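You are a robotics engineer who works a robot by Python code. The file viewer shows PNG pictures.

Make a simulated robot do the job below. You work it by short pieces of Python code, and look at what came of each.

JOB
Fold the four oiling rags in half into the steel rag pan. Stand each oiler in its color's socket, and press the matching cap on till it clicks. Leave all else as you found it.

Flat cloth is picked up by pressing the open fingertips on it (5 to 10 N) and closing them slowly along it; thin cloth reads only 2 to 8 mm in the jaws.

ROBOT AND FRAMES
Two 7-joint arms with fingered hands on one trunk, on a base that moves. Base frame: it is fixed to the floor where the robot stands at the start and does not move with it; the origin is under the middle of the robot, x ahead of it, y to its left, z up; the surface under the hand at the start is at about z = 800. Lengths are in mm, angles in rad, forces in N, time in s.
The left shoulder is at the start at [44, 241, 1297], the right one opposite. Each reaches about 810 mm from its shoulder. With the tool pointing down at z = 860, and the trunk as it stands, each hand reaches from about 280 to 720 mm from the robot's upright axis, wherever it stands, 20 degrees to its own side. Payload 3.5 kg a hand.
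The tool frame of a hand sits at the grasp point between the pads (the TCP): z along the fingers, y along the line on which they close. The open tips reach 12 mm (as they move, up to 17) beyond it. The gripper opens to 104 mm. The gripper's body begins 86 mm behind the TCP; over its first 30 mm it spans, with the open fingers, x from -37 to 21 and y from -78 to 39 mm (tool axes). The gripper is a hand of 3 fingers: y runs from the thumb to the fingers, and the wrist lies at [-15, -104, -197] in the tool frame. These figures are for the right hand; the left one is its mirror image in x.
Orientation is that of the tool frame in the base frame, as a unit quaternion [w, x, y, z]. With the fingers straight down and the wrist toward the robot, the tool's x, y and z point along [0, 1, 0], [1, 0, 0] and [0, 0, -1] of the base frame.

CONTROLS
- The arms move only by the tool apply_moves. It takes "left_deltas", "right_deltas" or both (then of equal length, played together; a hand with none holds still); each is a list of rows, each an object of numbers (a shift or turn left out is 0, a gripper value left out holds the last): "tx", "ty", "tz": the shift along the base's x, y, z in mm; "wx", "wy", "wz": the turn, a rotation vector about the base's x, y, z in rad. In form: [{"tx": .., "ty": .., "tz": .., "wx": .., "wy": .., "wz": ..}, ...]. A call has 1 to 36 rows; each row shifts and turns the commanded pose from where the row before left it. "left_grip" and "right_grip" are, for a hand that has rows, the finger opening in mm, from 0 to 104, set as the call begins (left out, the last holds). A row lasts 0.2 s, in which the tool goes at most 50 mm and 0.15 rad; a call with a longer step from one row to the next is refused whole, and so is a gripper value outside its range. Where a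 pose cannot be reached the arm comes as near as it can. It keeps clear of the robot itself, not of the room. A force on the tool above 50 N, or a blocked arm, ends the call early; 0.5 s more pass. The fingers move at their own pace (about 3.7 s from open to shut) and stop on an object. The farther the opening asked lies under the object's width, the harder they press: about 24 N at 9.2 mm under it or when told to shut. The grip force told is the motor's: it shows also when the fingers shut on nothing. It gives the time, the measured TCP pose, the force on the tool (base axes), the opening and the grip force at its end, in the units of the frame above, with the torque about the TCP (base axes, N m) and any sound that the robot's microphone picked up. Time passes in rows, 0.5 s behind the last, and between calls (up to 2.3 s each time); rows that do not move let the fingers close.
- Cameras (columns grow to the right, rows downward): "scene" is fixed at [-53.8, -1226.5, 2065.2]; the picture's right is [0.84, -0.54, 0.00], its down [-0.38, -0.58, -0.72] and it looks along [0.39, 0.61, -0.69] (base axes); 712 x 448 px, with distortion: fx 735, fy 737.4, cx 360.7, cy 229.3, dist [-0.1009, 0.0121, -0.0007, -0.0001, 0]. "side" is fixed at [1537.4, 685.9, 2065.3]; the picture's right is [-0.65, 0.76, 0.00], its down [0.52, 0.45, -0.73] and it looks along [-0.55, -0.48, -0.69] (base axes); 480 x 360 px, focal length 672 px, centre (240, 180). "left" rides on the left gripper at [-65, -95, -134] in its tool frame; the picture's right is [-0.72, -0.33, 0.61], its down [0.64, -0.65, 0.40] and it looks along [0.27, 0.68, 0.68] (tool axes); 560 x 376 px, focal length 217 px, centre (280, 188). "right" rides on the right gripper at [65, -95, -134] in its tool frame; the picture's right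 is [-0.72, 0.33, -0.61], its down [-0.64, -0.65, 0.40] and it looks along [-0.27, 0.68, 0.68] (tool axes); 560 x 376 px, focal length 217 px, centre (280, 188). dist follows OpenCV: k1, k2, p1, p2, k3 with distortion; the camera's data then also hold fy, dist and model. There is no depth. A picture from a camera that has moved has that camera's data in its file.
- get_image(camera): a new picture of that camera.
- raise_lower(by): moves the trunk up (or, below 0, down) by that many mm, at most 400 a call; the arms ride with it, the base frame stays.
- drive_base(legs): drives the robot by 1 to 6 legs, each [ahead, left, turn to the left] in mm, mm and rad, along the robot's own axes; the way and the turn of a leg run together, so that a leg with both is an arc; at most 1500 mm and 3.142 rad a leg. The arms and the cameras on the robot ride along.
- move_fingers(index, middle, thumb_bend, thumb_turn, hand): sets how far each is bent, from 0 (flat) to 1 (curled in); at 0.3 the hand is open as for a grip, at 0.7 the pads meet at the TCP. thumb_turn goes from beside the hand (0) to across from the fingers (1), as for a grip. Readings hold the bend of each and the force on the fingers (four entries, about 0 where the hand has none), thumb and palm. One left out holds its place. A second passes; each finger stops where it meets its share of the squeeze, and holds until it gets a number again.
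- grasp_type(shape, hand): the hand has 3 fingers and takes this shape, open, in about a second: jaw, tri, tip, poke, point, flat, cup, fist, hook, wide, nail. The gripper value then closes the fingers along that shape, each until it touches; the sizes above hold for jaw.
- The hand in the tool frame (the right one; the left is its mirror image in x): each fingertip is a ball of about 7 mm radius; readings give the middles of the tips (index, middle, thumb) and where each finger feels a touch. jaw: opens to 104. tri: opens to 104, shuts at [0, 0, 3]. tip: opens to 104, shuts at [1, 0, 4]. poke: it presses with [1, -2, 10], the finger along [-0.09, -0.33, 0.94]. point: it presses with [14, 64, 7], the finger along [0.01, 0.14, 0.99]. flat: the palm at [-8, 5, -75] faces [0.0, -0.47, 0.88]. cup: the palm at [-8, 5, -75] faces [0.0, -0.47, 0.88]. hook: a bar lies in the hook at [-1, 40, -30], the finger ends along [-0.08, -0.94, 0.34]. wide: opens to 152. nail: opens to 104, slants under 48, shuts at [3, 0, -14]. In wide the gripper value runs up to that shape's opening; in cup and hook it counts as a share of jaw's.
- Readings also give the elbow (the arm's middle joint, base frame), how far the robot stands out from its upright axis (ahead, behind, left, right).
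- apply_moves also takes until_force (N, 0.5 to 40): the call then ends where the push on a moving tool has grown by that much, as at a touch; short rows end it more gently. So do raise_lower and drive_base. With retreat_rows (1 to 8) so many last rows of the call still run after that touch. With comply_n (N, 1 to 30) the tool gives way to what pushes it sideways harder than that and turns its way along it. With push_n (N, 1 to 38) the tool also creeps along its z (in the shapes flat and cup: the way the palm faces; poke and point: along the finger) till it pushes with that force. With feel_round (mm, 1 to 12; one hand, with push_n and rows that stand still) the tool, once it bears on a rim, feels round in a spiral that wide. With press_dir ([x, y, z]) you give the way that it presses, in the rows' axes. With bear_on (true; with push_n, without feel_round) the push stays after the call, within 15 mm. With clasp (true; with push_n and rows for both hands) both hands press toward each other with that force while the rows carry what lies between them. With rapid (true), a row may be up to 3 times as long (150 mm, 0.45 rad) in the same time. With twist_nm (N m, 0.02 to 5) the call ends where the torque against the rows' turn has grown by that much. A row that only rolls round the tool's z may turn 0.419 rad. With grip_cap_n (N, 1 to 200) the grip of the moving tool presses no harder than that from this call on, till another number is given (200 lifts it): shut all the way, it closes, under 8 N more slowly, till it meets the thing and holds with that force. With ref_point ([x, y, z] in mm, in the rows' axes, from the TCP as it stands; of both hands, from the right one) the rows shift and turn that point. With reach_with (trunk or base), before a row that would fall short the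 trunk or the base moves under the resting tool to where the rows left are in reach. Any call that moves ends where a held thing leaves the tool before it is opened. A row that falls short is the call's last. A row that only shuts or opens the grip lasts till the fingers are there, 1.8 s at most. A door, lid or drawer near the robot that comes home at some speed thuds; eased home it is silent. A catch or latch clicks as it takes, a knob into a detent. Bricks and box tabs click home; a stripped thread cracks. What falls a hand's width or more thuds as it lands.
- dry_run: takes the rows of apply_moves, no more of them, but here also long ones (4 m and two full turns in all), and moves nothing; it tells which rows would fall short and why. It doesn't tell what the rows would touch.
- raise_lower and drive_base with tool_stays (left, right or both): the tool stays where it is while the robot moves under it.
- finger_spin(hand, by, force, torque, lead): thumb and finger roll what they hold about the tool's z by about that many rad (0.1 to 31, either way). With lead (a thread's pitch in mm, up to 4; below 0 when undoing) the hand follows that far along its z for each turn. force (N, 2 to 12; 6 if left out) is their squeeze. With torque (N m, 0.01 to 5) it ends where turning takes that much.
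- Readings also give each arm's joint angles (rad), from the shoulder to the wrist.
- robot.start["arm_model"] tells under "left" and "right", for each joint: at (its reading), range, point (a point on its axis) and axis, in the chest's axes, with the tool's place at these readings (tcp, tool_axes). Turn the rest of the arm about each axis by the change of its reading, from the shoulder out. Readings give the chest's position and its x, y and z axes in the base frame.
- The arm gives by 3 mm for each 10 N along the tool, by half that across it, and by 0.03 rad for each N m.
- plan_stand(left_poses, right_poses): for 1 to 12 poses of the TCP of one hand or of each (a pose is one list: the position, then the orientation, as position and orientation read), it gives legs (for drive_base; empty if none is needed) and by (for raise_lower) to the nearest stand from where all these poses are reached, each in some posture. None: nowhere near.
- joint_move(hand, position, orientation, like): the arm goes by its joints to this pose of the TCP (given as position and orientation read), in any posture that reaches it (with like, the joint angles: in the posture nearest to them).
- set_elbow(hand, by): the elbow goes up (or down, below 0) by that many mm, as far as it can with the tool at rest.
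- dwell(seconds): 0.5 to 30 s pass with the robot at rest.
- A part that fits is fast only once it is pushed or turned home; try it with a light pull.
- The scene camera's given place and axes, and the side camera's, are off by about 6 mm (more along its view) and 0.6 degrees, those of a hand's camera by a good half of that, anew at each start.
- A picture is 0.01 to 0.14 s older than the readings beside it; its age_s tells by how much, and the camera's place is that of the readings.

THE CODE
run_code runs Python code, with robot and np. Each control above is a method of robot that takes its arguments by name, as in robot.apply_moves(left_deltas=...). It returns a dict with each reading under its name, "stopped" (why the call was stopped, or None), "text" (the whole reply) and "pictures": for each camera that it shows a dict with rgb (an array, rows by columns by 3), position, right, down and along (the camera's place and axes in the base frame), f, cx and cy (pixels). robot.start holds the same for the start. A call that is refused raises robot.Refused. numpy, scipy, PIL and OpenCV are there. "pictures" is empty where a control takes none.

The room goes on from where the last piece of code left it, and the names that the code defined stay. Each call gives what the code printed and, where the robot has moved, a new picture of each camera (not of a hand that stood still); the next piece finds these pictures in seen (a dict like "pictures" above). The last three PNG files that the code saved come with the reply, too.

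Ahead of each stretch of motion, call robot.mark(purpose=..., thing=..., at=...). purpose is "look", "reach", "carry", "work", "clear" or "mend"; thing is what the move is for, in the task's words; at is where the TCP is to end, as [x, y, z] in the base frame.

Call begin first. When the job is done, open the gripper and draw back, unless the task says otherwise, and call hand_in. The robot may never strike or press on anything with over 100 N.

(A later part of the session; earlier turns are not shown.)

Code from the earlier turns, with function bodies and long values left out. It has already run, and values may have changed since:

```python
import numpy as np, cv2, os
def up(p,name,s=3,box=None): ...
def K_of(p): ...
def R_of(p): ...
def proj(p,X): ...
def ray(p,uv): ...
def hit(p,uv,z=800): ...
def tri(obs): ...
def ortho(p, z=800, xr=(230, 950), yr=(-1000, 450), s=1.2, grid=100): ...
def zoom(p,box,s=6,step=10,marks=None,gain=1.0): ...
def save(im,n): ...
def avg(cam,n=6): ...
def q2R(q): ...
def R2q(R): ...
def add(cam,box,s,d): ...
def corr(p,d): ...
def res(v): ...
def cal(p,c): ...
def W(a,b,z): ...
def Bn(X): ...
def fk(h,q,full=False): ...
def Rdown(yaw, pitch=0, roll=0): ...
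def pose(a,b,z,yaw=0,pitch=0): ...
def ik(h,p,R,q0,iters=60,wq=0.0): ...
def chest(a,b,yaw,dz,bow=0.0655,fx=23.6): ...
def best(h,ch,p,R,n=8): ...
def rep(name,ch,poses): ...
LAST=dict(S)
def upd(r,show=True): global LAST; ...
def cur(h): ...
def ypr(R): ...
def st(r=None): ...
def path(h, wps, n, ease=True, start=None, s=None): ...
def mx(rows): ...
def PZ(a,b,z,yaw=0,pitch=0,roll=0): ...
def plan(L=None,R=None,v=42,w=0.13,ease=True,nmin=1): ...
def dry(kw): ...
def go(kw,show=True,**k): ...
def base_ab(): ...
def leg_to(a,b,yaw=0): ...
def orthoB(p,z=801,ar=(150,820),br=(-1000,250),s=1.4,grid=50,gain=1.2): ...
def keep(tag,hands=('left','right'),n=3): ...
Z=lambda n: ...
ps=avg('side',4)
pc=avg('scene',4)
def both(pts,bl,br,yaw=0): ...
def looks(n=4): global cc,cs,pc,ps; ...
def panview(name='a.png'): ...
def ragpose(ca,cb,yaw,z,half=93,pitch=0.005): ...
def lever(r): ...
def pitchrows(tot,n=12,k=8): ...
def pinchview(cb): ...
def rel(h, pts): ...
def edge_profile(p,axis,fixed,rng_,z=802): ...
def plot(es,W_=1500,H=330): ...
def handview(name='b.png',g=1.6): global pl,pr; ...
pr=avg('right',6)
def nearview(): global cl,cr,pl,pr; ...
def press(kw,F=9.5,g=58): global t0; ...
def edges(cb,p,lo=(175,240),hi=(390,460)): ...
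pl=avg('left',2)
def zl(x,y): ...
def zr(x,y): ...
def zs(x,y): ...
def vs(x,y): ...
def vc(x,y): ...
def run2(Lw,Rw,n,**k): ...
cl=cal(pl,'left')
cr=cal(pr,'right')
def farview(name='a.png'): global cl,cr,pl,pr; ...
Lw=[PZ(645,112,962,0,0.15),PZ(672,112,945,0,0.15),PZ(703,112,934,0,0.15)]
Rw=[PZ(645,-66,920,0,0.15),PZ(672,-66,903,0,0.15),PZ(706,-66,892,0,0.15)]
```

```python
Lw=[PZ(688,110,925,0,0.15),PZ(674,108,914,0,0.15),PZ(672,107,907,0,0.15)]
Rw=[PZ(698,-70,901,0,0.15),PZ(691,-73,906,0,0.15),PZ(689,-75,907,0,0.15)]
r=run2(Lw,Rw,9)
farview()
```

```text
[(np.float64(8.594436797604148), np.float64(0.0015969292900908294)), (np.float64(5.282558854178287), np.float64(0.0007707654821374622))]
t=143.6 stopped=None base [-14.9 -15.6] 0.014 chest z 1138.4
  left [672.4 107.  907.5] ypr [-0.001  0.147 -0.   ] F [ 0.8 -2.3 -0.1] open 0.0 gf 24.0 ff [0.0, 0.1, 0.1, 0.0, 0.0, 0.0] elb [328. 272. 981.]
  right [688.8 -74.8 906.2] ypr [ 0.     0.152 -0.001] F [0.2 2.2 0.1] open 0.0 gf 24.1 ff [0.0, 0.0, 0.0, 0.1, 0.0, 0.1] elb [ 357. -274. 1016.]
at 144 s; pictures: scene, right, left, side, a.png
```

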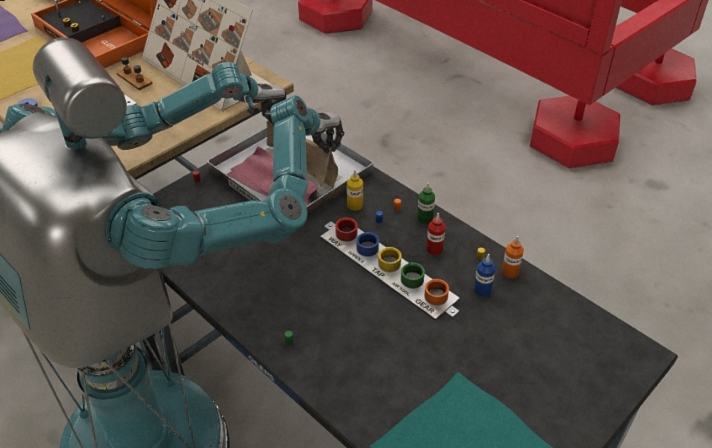

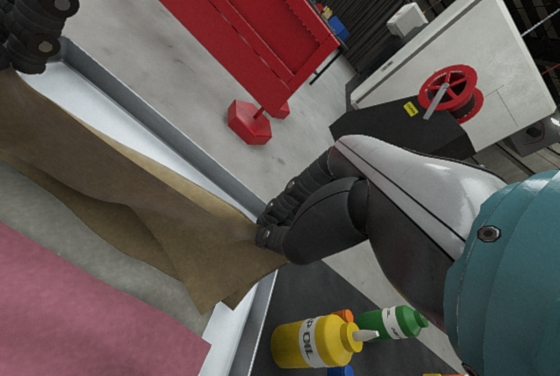

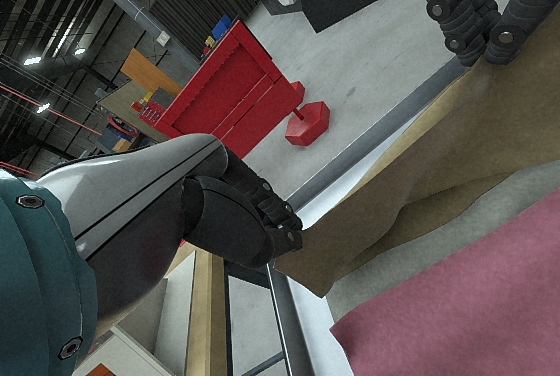

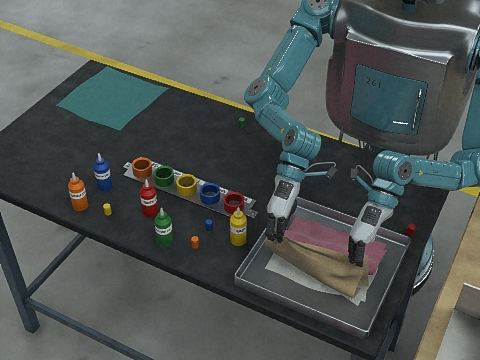

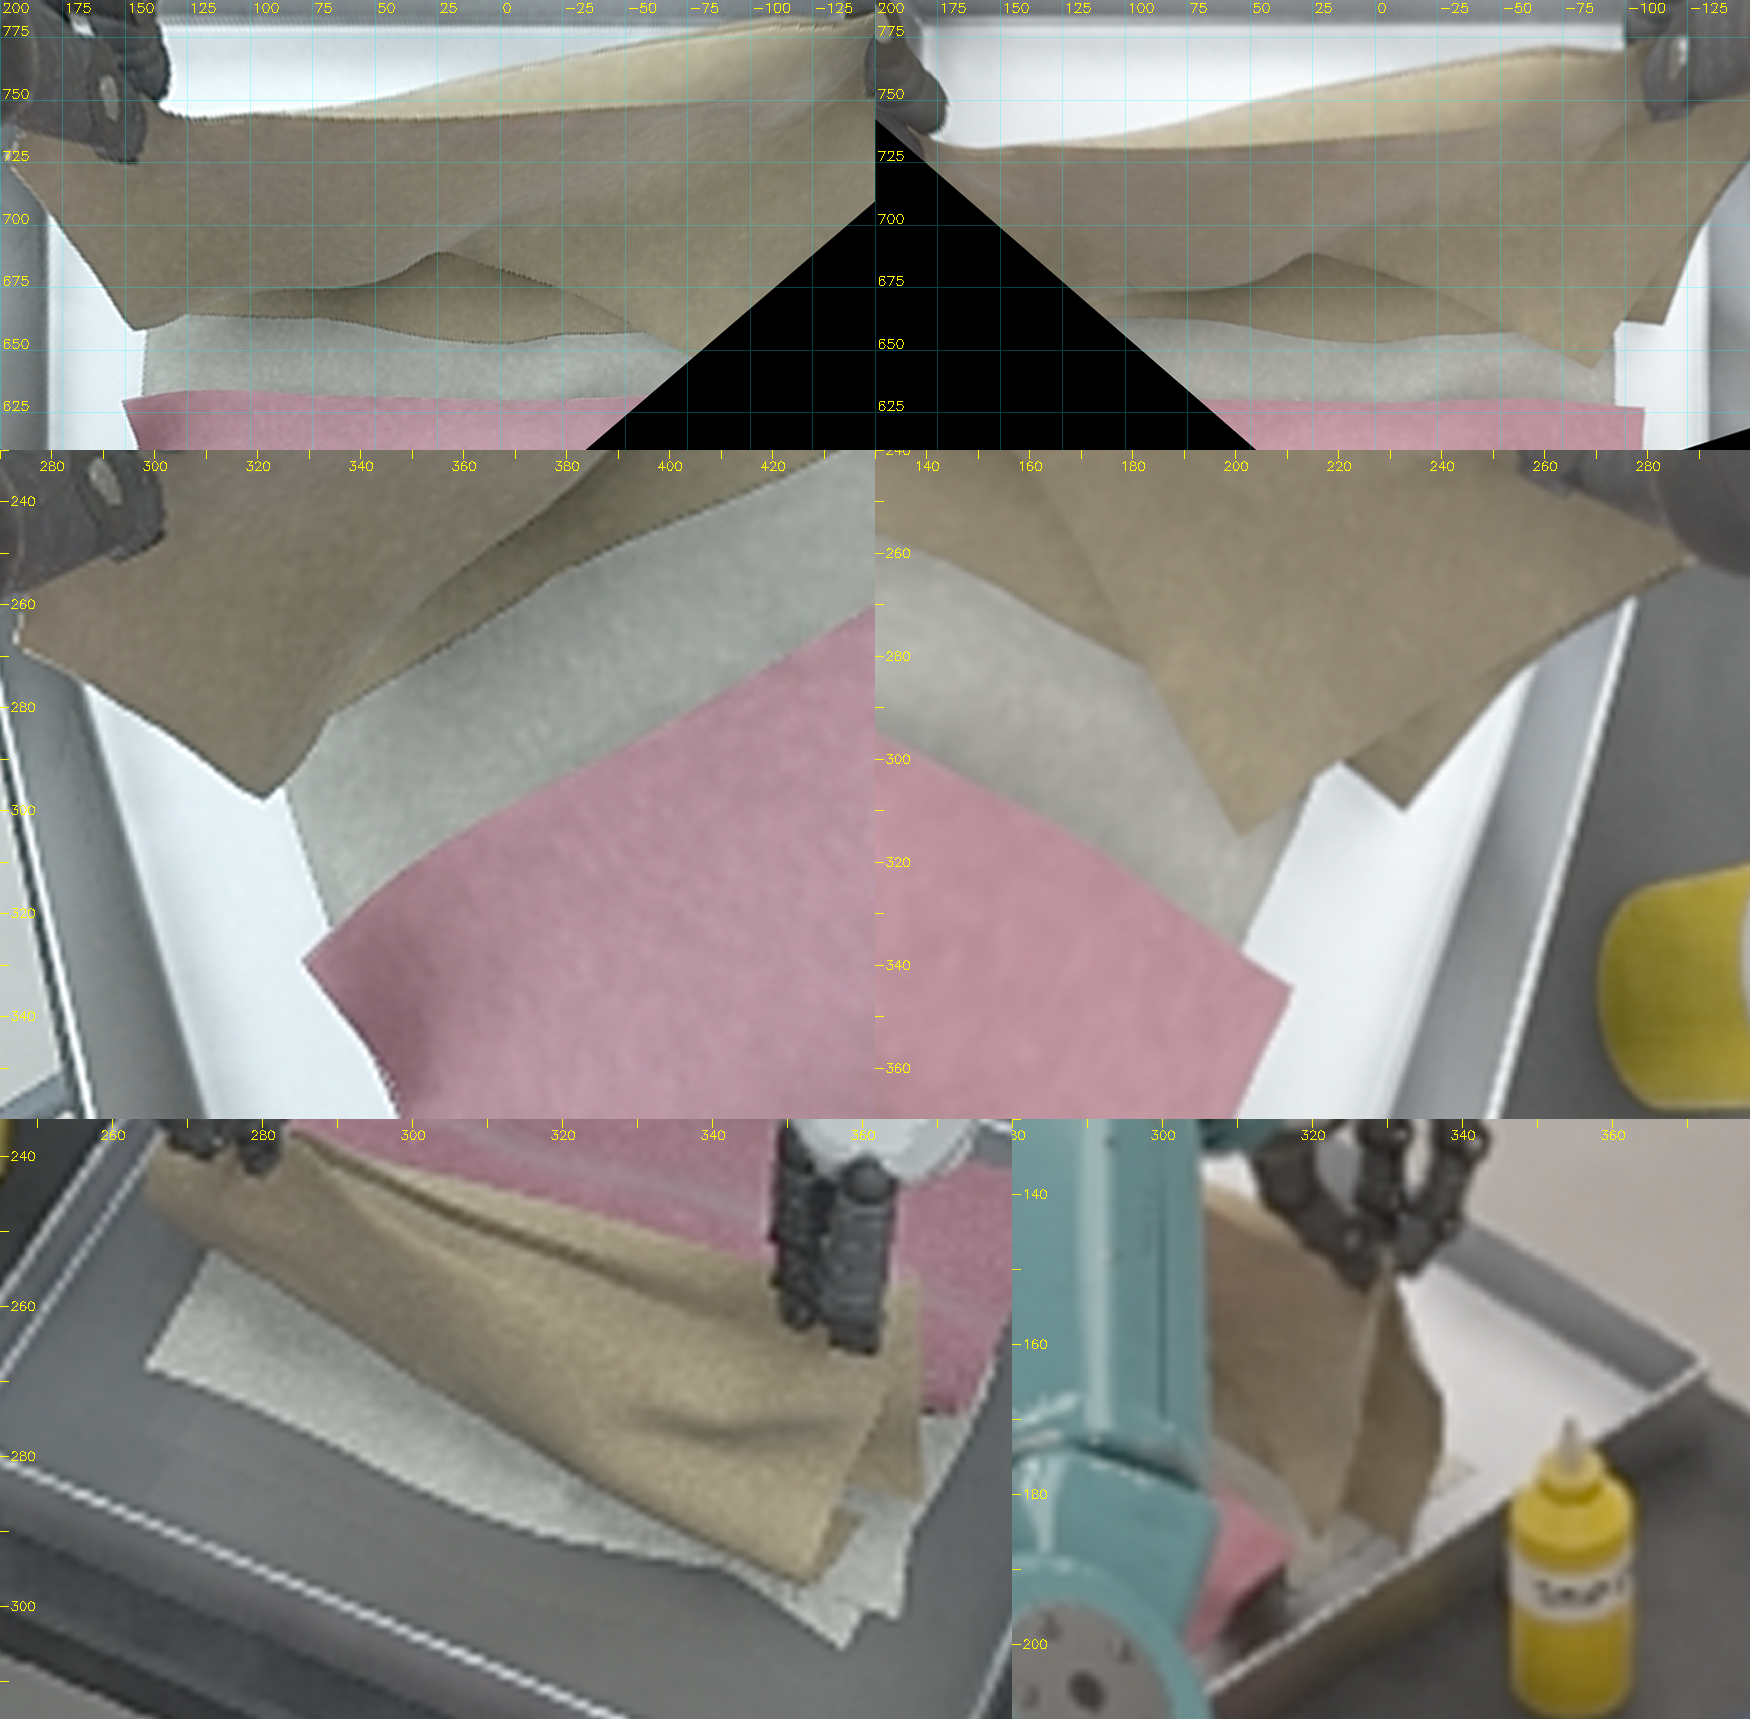

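```python
robot.mark(purpose='carry',thing='tan oiling rag',at=list(W(748,110,838)))
Lw=[PZ(684,109,896,0,0.15),PZ(712,112,878,0,0.15),PZ(735,113,855,0,0.14),PZ(746,113,838,0,0.12)]
Rw=[PZ(700,-73,894,0,0.15),PZ(723,-70,875,0,0.15),PZ(743,-69,854,0,0.14),PZ(751,-69,838,0,0.12)]
s=np.linspace(0,1,5); kw=dict(left_deltas=path('left',Lw,14,s=s),right_deltas=path('right',Rw,14,s=s))
d=dry(kw)
if 'every row' in d['text']:
    r=go(kw); farview()
```

```text
DRY n=14: every row is in reach
left fingertips at the last pose, as now bent (base frame): [[705.0, 267.0, 835.0], [699.0, 284.0, 837.0], [694.0, 272.0, 835.0]]
right fingertips at the last pose, as now bent (base frame): [[751.0, 102.0, 835.0], [753.0, 86.0, 837.0], [740.0, 94.0, 835.0]]
t=146.7 stopped=None base [-14.9 -15.6] 0.014 chest z 1139.1
  left [746.3 113.3 838.3] ypr [0.002 0.123 0.003] F [ 0.5 -2.7  0.1] open 0.0 gf 24.0 ff [0.0, 0.0, 0.1, 0.1, 0.0, 0.0] elb [ 353.  215. 1024.]
  right [750.6 -69.2 838.1] ypr [-0.     0.121 -0.001] F [-0.1  2.   0.8] open 0.0 gf 24.5 ff [0.0, 0.1, 0.0, 0.0, 0.1, 0.0] elb [ 364. -181. 1064.]
at 147 s; pictures: scene, right, left, side, a.png
```

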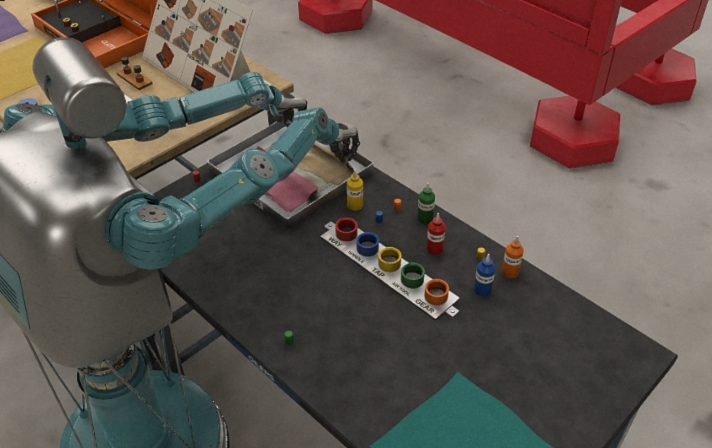

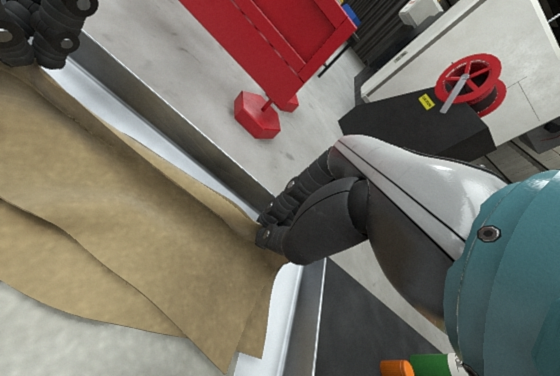

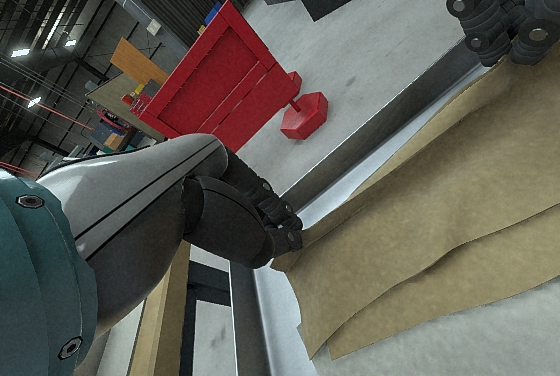

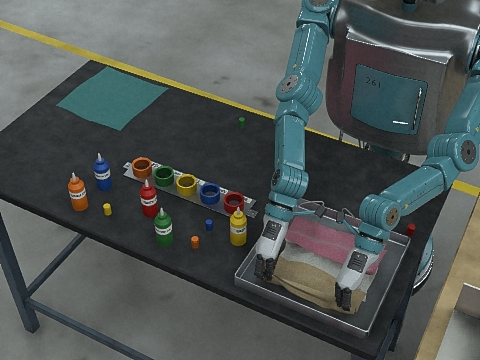

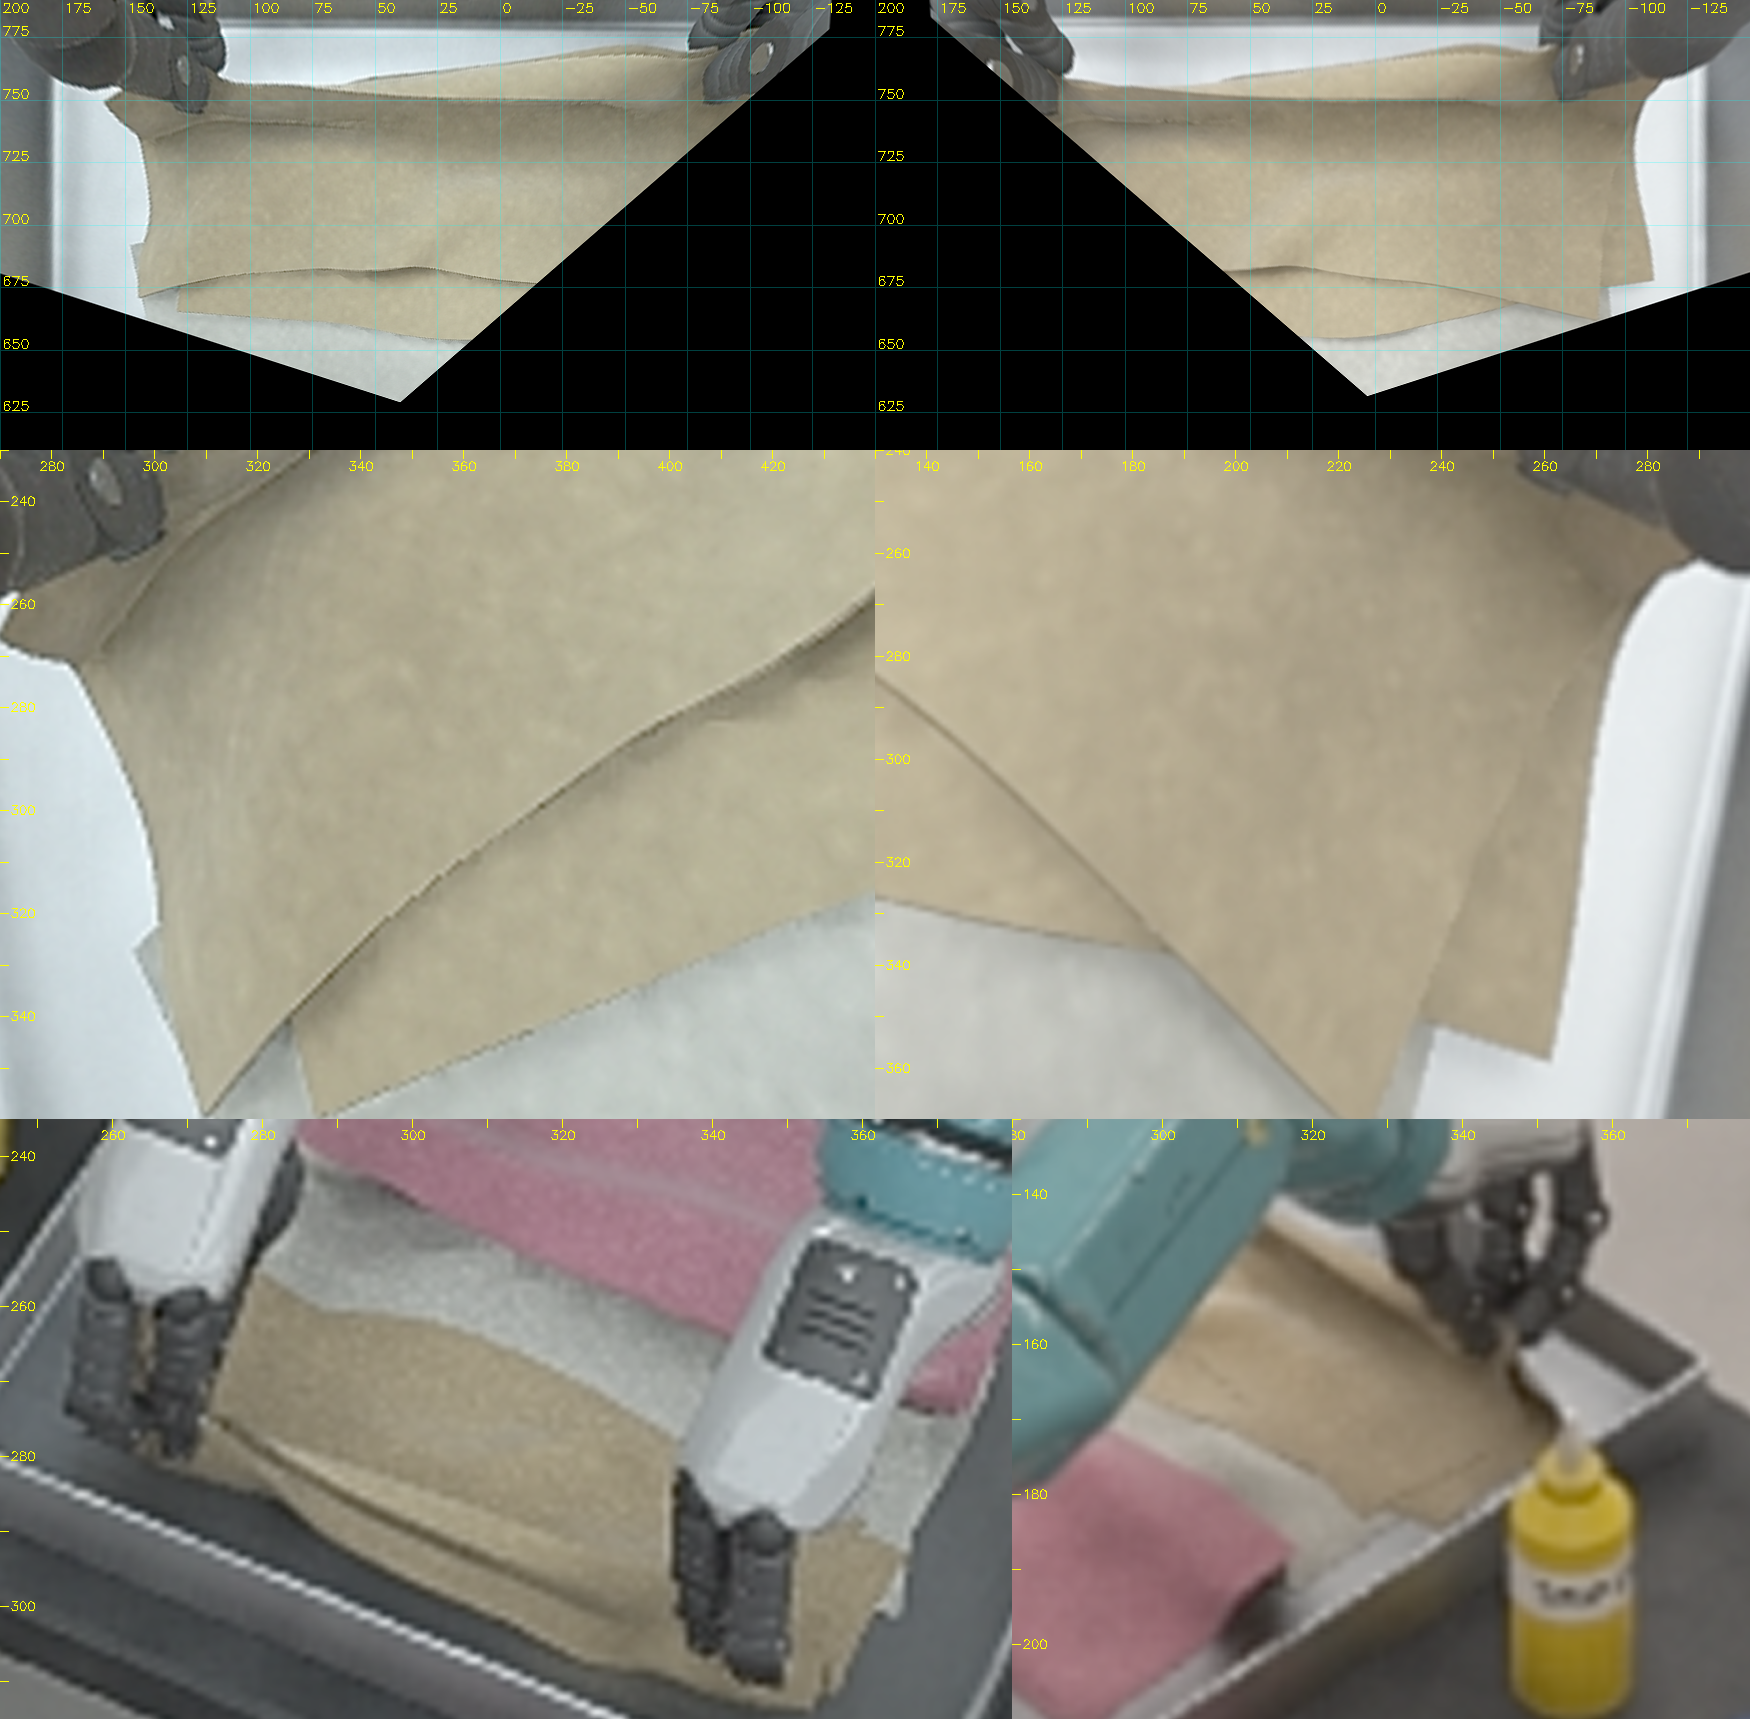

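```python
import inspect
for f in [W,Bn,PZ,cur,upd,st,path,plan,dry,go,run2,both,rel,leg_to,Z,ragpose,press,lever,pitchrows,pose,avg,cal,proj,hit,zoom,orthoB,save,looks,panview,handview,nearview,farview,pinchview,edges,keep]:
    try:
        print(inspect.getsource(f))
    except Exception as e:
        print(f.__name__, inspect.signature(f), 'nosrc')
pose()
```

```text
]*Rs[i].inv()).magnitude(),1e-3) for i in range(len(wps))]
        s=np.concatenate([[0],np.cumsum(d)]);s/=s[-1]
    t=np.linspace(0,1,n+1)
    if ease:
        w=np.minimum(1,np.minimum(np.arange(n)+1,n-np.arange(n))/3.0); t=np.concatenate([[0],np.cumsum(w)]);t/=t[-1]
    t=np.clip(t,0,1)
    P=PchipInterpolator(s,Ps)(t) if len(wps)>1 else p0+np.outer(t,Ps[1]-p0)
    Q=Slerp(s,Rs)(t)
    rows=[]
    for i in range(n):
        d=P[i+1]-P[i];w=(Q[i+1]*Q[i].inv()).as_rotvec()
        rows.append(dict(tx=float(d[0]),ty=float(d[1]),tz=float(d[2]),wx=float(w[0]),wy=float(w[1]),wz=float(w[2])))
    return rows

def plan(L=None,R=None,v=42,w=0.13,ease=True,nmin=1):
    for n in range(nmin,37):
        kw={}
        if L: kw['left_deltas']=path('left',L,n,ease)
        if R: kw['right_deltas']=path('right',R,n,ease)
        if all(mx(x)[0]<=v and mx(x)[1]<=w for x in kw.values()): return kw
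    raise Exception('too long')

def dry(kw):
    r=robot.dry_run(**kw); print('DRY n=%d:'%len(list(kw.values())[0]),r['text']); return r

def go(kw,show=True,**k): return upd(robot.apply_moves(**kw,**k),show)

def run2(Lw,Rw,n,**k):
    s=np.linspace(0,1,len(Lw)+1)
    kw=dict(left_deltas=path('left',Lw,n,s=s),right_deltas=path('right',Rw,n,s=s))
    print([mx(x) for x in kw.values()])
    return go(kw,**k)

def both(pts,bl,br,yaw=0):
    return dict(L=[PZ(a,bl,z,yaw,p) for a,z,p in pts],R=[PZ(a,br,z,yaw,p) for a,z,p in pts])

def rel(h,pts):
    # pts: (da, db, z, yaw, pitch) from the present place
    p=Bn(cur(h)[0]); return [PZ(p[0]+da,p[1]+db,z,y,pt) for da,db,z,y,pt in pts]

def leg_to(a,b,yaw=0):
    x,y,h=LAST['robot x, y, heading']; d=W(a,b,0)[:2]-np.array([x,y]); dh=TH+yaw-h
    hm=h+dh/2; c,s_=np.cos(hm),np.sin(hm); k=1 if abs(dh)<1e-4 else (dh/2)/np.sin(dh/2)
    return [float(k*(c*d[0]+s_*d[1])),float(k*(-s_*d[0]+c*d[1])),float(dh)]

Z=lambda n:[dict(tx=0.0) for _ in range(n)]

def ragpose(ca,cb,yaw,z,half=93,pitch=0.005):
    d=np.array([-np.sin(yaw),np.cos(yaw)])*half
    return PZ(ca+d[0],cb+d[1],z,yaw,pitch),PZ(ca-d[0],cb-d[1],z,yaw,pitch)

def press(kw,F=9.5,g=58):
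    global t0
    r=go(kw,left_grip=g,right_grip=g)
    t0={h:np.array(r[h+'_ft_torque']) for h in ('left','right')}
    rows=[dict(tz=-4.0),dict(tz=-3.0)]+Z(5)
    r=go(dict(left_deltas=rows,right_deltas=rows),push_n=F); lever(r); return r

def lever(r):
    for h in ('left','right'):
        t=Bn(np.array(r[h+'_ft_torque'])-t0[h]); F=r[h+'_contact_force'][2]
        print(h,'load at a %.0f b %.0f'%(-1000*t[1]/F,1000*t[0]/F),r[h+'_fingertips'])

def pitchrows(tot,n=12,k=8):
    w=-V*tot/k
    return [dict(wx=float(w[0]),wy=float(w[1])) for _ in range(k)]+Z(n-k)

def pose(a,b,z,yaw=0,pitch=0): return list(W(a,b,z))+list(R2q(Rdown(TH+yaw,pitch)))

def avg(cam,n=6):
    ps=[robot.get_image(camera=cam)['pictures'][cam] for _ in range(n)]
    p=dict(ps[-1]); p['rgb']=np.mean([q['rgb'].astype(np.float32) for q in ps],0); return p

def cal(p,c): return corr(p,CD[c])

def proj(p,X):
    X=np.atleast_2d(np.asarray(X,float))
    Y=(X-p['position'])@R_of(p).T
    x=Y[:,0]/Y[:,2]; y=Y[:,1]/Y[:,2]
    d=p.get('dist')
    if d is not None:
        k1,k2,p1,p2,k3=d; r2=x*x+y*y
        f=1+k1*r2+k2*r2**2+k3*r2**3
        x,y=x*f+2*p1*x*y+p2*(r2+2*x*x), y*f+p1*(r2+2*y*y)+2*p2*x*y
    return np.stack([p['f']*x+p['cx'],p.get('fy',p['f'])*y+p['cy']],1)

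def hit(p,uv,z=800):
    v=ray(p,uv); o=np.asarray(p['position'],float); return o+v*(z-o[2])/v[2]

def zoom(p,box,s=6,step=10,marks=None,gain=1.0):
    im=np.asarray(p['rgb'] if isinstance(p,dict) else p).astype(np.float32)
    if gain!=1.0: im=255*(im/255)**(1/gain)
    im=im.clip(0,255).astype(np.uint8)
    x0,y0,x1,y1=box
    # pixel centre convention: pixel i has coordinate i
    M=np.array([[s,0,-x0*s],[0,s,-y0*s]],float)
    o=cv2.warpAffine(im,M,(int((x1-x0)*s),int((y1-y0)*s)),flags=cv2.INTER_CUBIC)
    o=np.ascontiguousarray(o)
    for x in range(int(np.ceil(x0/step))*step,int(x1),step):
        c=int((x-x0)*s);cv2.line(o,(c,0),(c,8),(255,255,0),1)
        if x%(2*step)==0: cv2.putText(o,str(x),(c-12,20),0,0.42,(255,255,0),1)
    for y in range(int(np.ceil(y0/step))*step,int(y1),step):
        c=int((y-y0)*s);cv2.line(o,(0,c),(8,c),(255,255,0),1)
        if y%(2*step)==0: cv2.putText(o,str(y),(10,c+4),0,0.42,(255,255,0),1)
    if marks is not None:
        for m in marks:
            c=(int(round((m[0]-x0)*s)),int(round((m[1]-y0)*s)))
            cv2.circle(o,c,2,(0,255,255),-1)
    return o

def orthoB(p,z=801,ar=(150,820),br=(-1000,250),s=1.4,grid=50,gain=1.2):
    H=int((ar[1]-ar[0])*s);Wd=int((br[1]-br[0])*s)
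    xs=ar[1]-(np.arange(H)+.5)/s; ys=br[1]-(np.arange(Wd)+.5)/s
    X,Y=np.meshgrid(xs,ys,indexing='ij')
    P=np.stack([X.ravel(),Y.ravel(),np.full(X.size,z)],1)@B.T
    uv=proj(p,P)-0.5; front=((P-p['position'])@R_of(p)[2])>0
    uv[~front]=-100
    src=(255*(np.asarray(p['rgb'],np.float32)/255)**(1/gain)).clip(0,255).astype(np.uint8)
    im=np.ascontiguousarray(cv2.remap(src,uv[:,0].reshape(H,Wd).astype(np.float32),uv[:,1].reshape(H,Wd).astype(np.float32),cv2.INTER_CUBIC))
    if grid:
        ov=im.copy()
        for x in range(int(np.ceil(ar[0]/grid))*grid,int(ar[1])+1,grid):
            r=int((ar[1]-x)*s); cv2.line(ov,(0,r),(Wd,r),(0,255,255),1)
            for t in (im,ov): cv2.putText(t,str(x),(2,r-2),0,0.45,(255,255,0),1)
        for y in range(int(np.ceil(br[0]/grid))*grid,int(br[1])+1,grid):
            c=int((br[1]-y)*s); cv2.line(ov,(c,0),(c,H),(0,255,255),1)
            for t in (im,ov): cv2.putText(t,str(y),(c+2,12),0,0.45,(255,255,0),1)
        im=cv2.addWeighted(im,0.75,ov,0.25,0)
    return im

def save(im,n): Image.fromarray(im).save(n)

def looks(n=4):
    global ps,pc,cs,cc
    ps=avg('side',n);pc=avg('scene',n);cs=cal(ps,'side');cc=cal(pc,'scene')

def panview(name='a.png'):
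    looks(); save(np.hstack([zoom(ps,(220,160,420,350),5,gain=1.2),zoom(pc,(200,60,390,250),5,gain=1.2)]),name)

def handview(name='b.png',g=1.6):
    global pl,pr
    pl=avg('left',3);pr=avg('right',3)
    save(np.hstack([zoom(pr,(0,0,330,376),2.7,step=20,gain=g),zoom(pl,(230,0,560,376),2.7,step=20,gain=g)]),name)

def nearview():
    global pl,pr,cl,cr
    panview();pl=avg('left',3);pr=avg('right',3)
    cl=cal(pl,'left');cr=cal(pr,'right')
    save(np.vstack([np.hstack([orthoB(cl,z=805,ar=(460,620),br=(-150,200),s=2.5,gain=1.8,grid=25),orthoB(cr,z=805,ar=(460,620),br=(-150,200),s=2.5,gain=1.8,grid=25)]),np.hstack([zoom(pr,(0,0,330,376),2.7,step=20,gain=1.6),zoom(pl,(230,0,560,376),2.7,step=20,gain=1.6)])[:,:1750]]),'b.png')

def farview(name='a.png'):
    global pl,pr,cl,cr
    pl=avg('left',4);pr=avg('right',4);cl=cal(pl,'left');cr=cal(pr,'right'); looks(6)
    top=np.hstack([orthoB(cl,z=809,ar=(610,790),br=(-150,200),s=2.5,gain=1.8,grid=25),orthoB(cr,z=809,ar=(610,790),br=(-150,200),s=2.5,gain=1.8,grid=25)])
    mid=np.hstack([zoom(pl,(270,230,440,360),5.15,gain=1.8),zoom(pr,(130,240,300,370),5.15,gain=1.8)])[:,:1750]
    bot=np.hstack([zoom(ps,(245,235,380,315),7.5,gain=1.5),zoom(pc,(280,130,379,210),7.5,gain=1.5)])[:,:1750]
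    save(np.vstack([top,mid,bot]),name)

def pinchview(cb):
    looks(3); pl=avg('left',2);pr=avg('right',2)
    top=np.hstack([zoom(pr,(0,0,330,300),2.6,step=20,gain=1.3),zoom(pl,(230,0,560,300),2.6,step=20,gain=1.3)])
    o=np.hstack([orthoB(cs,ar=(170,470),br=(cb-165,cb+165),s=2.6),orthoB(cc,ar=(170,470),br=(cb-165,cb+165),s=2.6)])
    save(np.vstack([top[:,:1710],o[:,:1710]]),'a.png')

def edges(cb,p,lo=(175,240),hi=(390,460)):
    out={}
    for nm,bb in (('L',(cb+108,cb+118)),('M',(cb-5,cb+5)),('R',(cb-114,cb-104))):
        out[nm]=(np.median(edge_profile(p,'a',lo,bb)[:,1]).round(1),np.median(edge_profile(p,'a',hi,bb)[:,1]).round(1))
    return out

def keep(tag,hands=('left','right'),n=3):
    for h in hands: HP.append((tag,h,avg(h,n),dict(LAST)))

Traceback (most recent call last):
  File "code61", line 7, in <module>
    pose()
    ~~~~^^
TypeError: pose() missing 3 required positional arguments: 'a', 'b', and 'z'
at 147 s; pictures: none, as the robot has not moved
```

```python
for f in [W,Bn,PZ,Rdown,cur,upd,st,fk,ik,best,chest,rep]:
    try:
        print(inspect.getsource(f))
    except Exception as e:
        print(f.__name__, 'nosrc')
print(LAST['text'])
farview()
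```

```text
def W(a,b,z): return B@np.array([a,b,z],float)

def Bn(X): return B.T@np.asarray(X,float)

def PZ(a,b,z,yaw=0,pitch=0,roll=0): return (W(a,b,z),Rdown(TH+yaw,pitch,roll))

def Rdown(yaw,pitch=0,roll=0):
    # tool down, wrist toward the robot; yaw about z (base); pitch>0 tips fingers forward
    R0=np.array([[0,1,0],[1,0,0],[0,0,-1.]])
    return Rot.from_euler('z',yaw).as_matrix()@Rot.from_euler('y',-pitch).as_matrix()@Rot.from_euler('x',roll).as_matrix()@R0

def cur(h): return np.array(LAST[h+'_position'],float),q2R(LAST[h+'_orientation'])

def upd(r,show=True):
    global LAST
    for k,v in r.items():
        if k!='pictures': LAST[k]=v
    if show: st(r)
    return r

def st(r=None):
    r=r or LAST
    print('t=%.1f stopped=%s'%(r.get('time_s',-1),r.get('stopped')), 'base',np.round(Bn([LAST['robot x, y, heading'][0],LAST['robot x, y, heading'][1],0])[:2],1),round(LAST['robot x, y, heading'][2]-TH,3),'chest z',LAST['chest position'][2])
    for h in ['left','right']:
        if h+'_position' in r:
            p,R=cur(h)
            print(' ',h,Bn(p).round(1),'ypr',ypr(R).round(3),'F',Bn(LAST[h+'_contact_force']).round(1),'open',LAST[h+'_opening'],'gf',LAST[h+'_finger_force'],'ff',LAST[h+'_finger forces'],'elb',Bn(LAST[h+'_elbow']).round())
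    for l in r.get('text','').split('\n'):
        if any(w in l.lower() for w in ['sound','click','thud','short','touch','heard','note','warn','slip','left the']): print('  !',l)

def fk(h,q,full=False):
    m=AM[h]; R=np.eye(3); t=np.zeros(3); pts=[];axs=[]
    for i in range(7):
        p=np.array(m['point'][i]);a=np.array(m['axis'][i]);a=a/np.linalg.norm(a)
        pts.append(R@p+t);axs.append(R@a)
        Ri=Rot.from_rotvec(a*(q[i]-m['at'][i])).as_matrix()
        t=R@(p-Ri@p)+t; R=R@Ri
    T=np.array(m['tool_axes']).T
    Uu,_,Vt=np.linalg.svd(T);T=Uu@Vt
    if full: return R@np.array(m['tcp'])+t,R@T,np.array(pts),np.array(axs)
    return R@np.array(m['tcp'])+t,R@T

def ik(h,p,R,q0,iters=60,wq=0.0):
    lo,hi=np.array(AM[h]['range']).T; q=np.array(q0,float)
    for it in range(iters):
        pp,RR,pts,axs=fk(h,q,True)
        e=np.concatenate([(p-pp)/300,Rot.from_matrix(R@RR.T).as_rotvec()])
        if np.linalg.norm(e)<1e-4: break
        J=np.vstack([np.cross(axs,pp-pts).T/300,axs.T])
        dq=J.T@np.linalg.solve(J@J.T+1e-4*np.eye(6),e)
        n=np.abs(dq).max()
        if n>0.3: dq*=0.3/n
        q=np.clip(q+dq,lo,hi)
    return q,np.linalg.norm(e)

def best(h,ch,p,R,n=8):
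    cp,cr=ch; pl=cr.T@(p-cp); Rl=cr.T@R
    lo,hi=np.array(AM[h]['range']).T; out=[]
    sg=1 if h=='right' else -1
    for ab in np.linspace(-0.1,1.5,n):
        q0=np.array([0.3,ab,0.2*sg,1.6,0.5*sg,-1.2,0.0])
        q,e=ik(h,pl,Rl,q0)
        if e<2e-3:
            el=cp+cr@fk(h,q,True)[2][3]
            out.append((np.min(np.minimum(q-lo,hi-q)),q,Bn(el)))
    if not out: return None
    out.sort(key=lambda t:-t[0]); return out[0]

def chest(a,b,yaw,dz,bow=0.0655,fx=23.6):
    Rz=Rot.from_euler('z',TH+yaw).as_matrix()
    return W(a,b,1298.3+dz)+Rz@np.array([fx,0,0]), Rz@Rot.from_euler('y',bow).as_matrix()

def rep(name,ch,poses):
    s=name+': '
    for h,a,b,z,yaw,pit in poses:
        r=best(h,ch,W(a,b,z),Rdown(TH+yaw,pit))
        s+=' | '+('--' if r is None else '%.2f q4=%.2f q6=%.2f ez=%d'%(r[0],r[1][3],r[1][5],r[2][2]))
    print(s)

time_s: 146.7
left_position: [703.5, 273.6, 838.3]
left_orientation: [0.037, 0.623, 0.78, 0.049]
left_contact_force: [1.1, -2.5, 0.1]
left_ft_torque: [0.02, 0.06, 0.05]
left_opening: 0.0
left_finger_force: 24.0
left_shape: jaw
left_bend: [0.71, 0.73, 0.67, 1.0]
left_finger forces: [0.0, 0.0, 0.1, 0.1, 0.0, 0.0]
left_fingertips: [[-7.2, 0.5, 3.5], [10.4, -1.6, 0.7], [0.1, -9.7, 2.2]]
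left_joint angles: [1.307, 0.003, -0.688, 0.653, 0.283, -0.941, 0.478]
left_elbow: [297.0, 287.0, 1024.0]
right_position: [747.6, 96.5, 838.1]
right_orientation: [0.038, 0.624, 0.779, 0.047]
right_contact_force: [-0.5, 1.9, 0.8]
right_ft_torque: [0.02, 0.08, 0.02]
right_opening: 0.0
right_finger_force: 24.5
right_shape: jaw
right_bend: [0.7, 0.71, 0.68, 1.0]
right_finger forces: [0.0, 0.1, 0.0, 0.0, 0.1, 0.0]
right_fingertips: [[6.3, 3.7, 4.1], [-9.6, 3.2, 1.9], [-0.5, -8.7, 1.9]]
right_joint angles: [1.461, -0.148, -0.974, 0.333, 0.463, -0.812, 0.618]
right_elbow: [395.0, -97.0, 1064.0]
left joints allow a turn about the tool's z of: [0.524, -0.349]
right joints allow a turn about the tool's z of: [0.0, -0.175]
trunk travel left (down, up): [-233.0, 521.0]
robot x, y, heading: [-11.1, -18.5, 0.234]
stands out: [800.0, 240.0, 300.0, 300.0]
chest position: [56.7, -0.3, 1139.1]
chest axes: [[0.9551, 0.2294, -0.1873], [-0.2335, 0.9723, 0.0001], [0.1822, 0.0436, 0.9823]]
at 147 s; pictures: a.png
```

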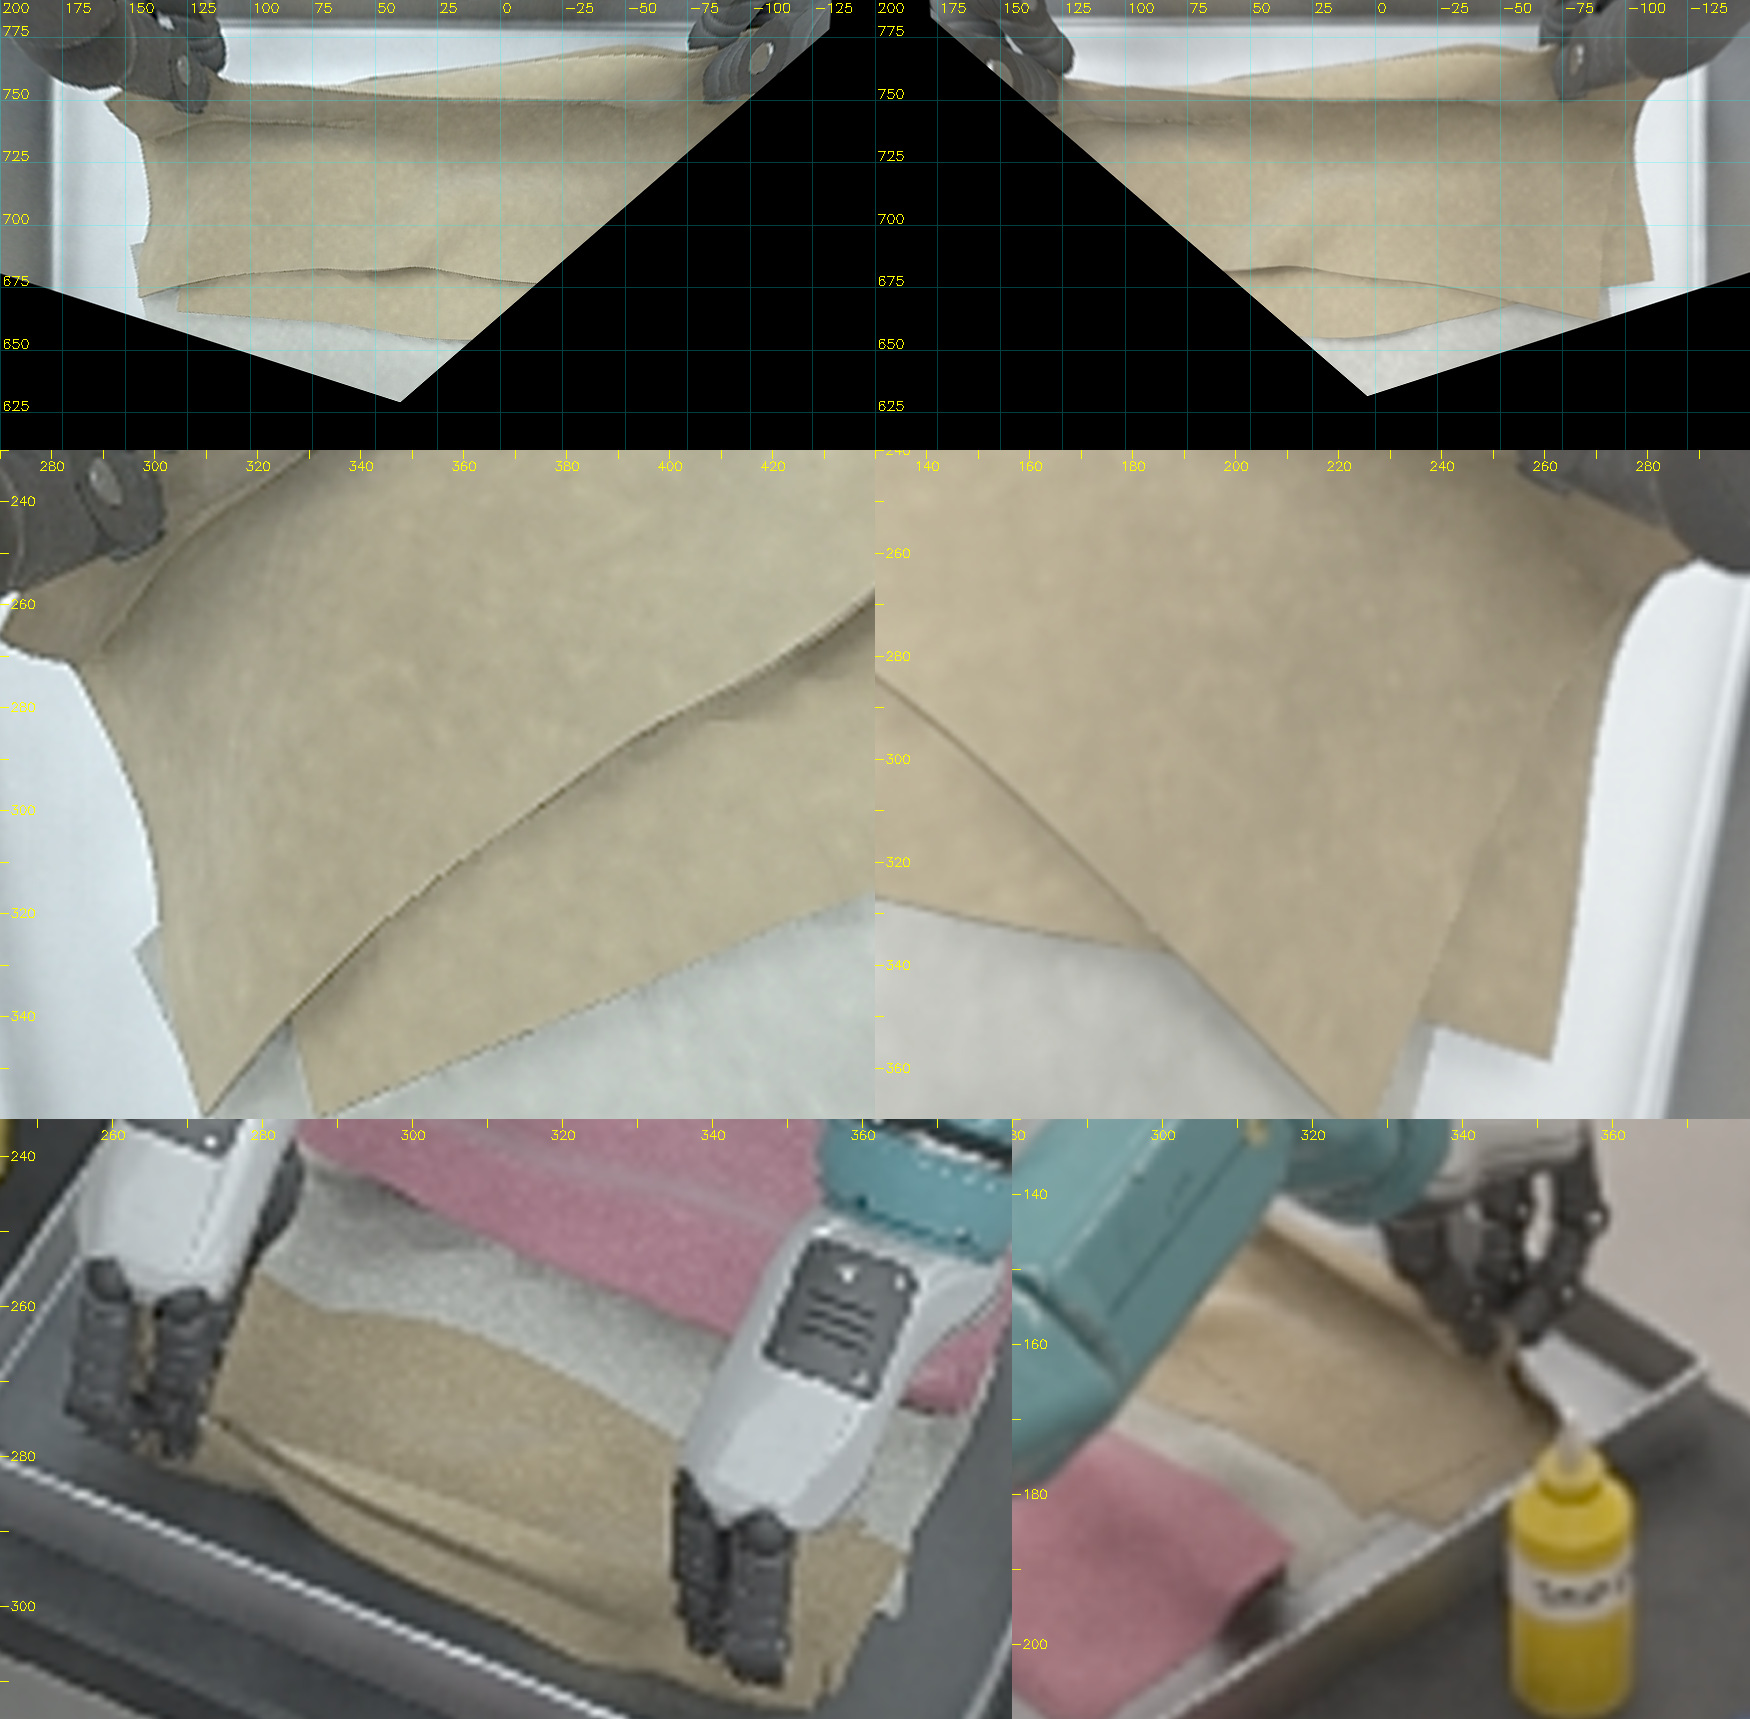

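```python
robot.mark(purpose='clear',thing='tan oiling rag',at=list(W(735,-69,880)))
rows=Z(4)+[dict(tz=1.0),dict(tz=2.0)]
r=go(dict(left_deltas=rows,right_deltas=rows),left_grip=26,right_grip=26)
kw=plan(L=rel('left',[(-3,0,865,0,0.16),(-15,0,895,0,0.22)]),R=rel('right',[(-3,0,865,0,0.16),(-15,0,895,0,0.22)]),v=20)
dry(kw)
r=go(kw)
farview()
```

```text
t=148.9 stopped=None base [-14.9 -15.6] 0.014 chest z 1139.1
  left [746.  113.4 840.8] ypr [0.002 0.123 0.003] F [-0.2 -0.5 -0.5] open 25.0 gf 0.1 ff [0.0, 0.1, 0.0, 0.0, 0.0, 0.0] elb [ 353.  216. 1024.]
  right [751.4 -70.  840.9] ypr [-0.     0.119 -0.002] F [0.  0.  0.2] open 26.0 gf 0.0 ff [0.0, 0.0, 0.0, 0.0, 0.0, 0.0] elb [ 364. -181. 1065.]
DRY n=4: every row is in reach
left fingertips at the last pose, as now bent (base frame): [[710.0, 269.0, 896.0], [706.0, 286.0, 896.0], [669.0, 266.0, 888.0]]
right fingertips at the last pose, as now bent (base frame): [[752.0, 103.0, 896.0], [756.0, 86.0, 896.0], [714.0, 88.0, 888.0]]
t=150.2 stopped=None base [-14.9 -15.6] 0.014 chest z 1139.3
  left [730.9 114.4 895.2] ypr [-0.002  0.222 -0.002] F [-0.  -1.1 -0.1] open 25.0 gf 0.0 ff [0.1, 0.0, 0.0, 0.0, 0.1, 0.0] elb [ 341.  251. 1001.]
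  right [735.6 -69.5 895.3] ypr [-0.004  0.214  0.005] F [ 0.3 -0.2  0.3] open 26.0 gf 0.1 ff [0.0, 0.0, 0.0, 0.0, 0.0, 0.0] elb [ 370. -256. 1052.]
at 150 s; pictures: scene, right, left, side, a.png
```

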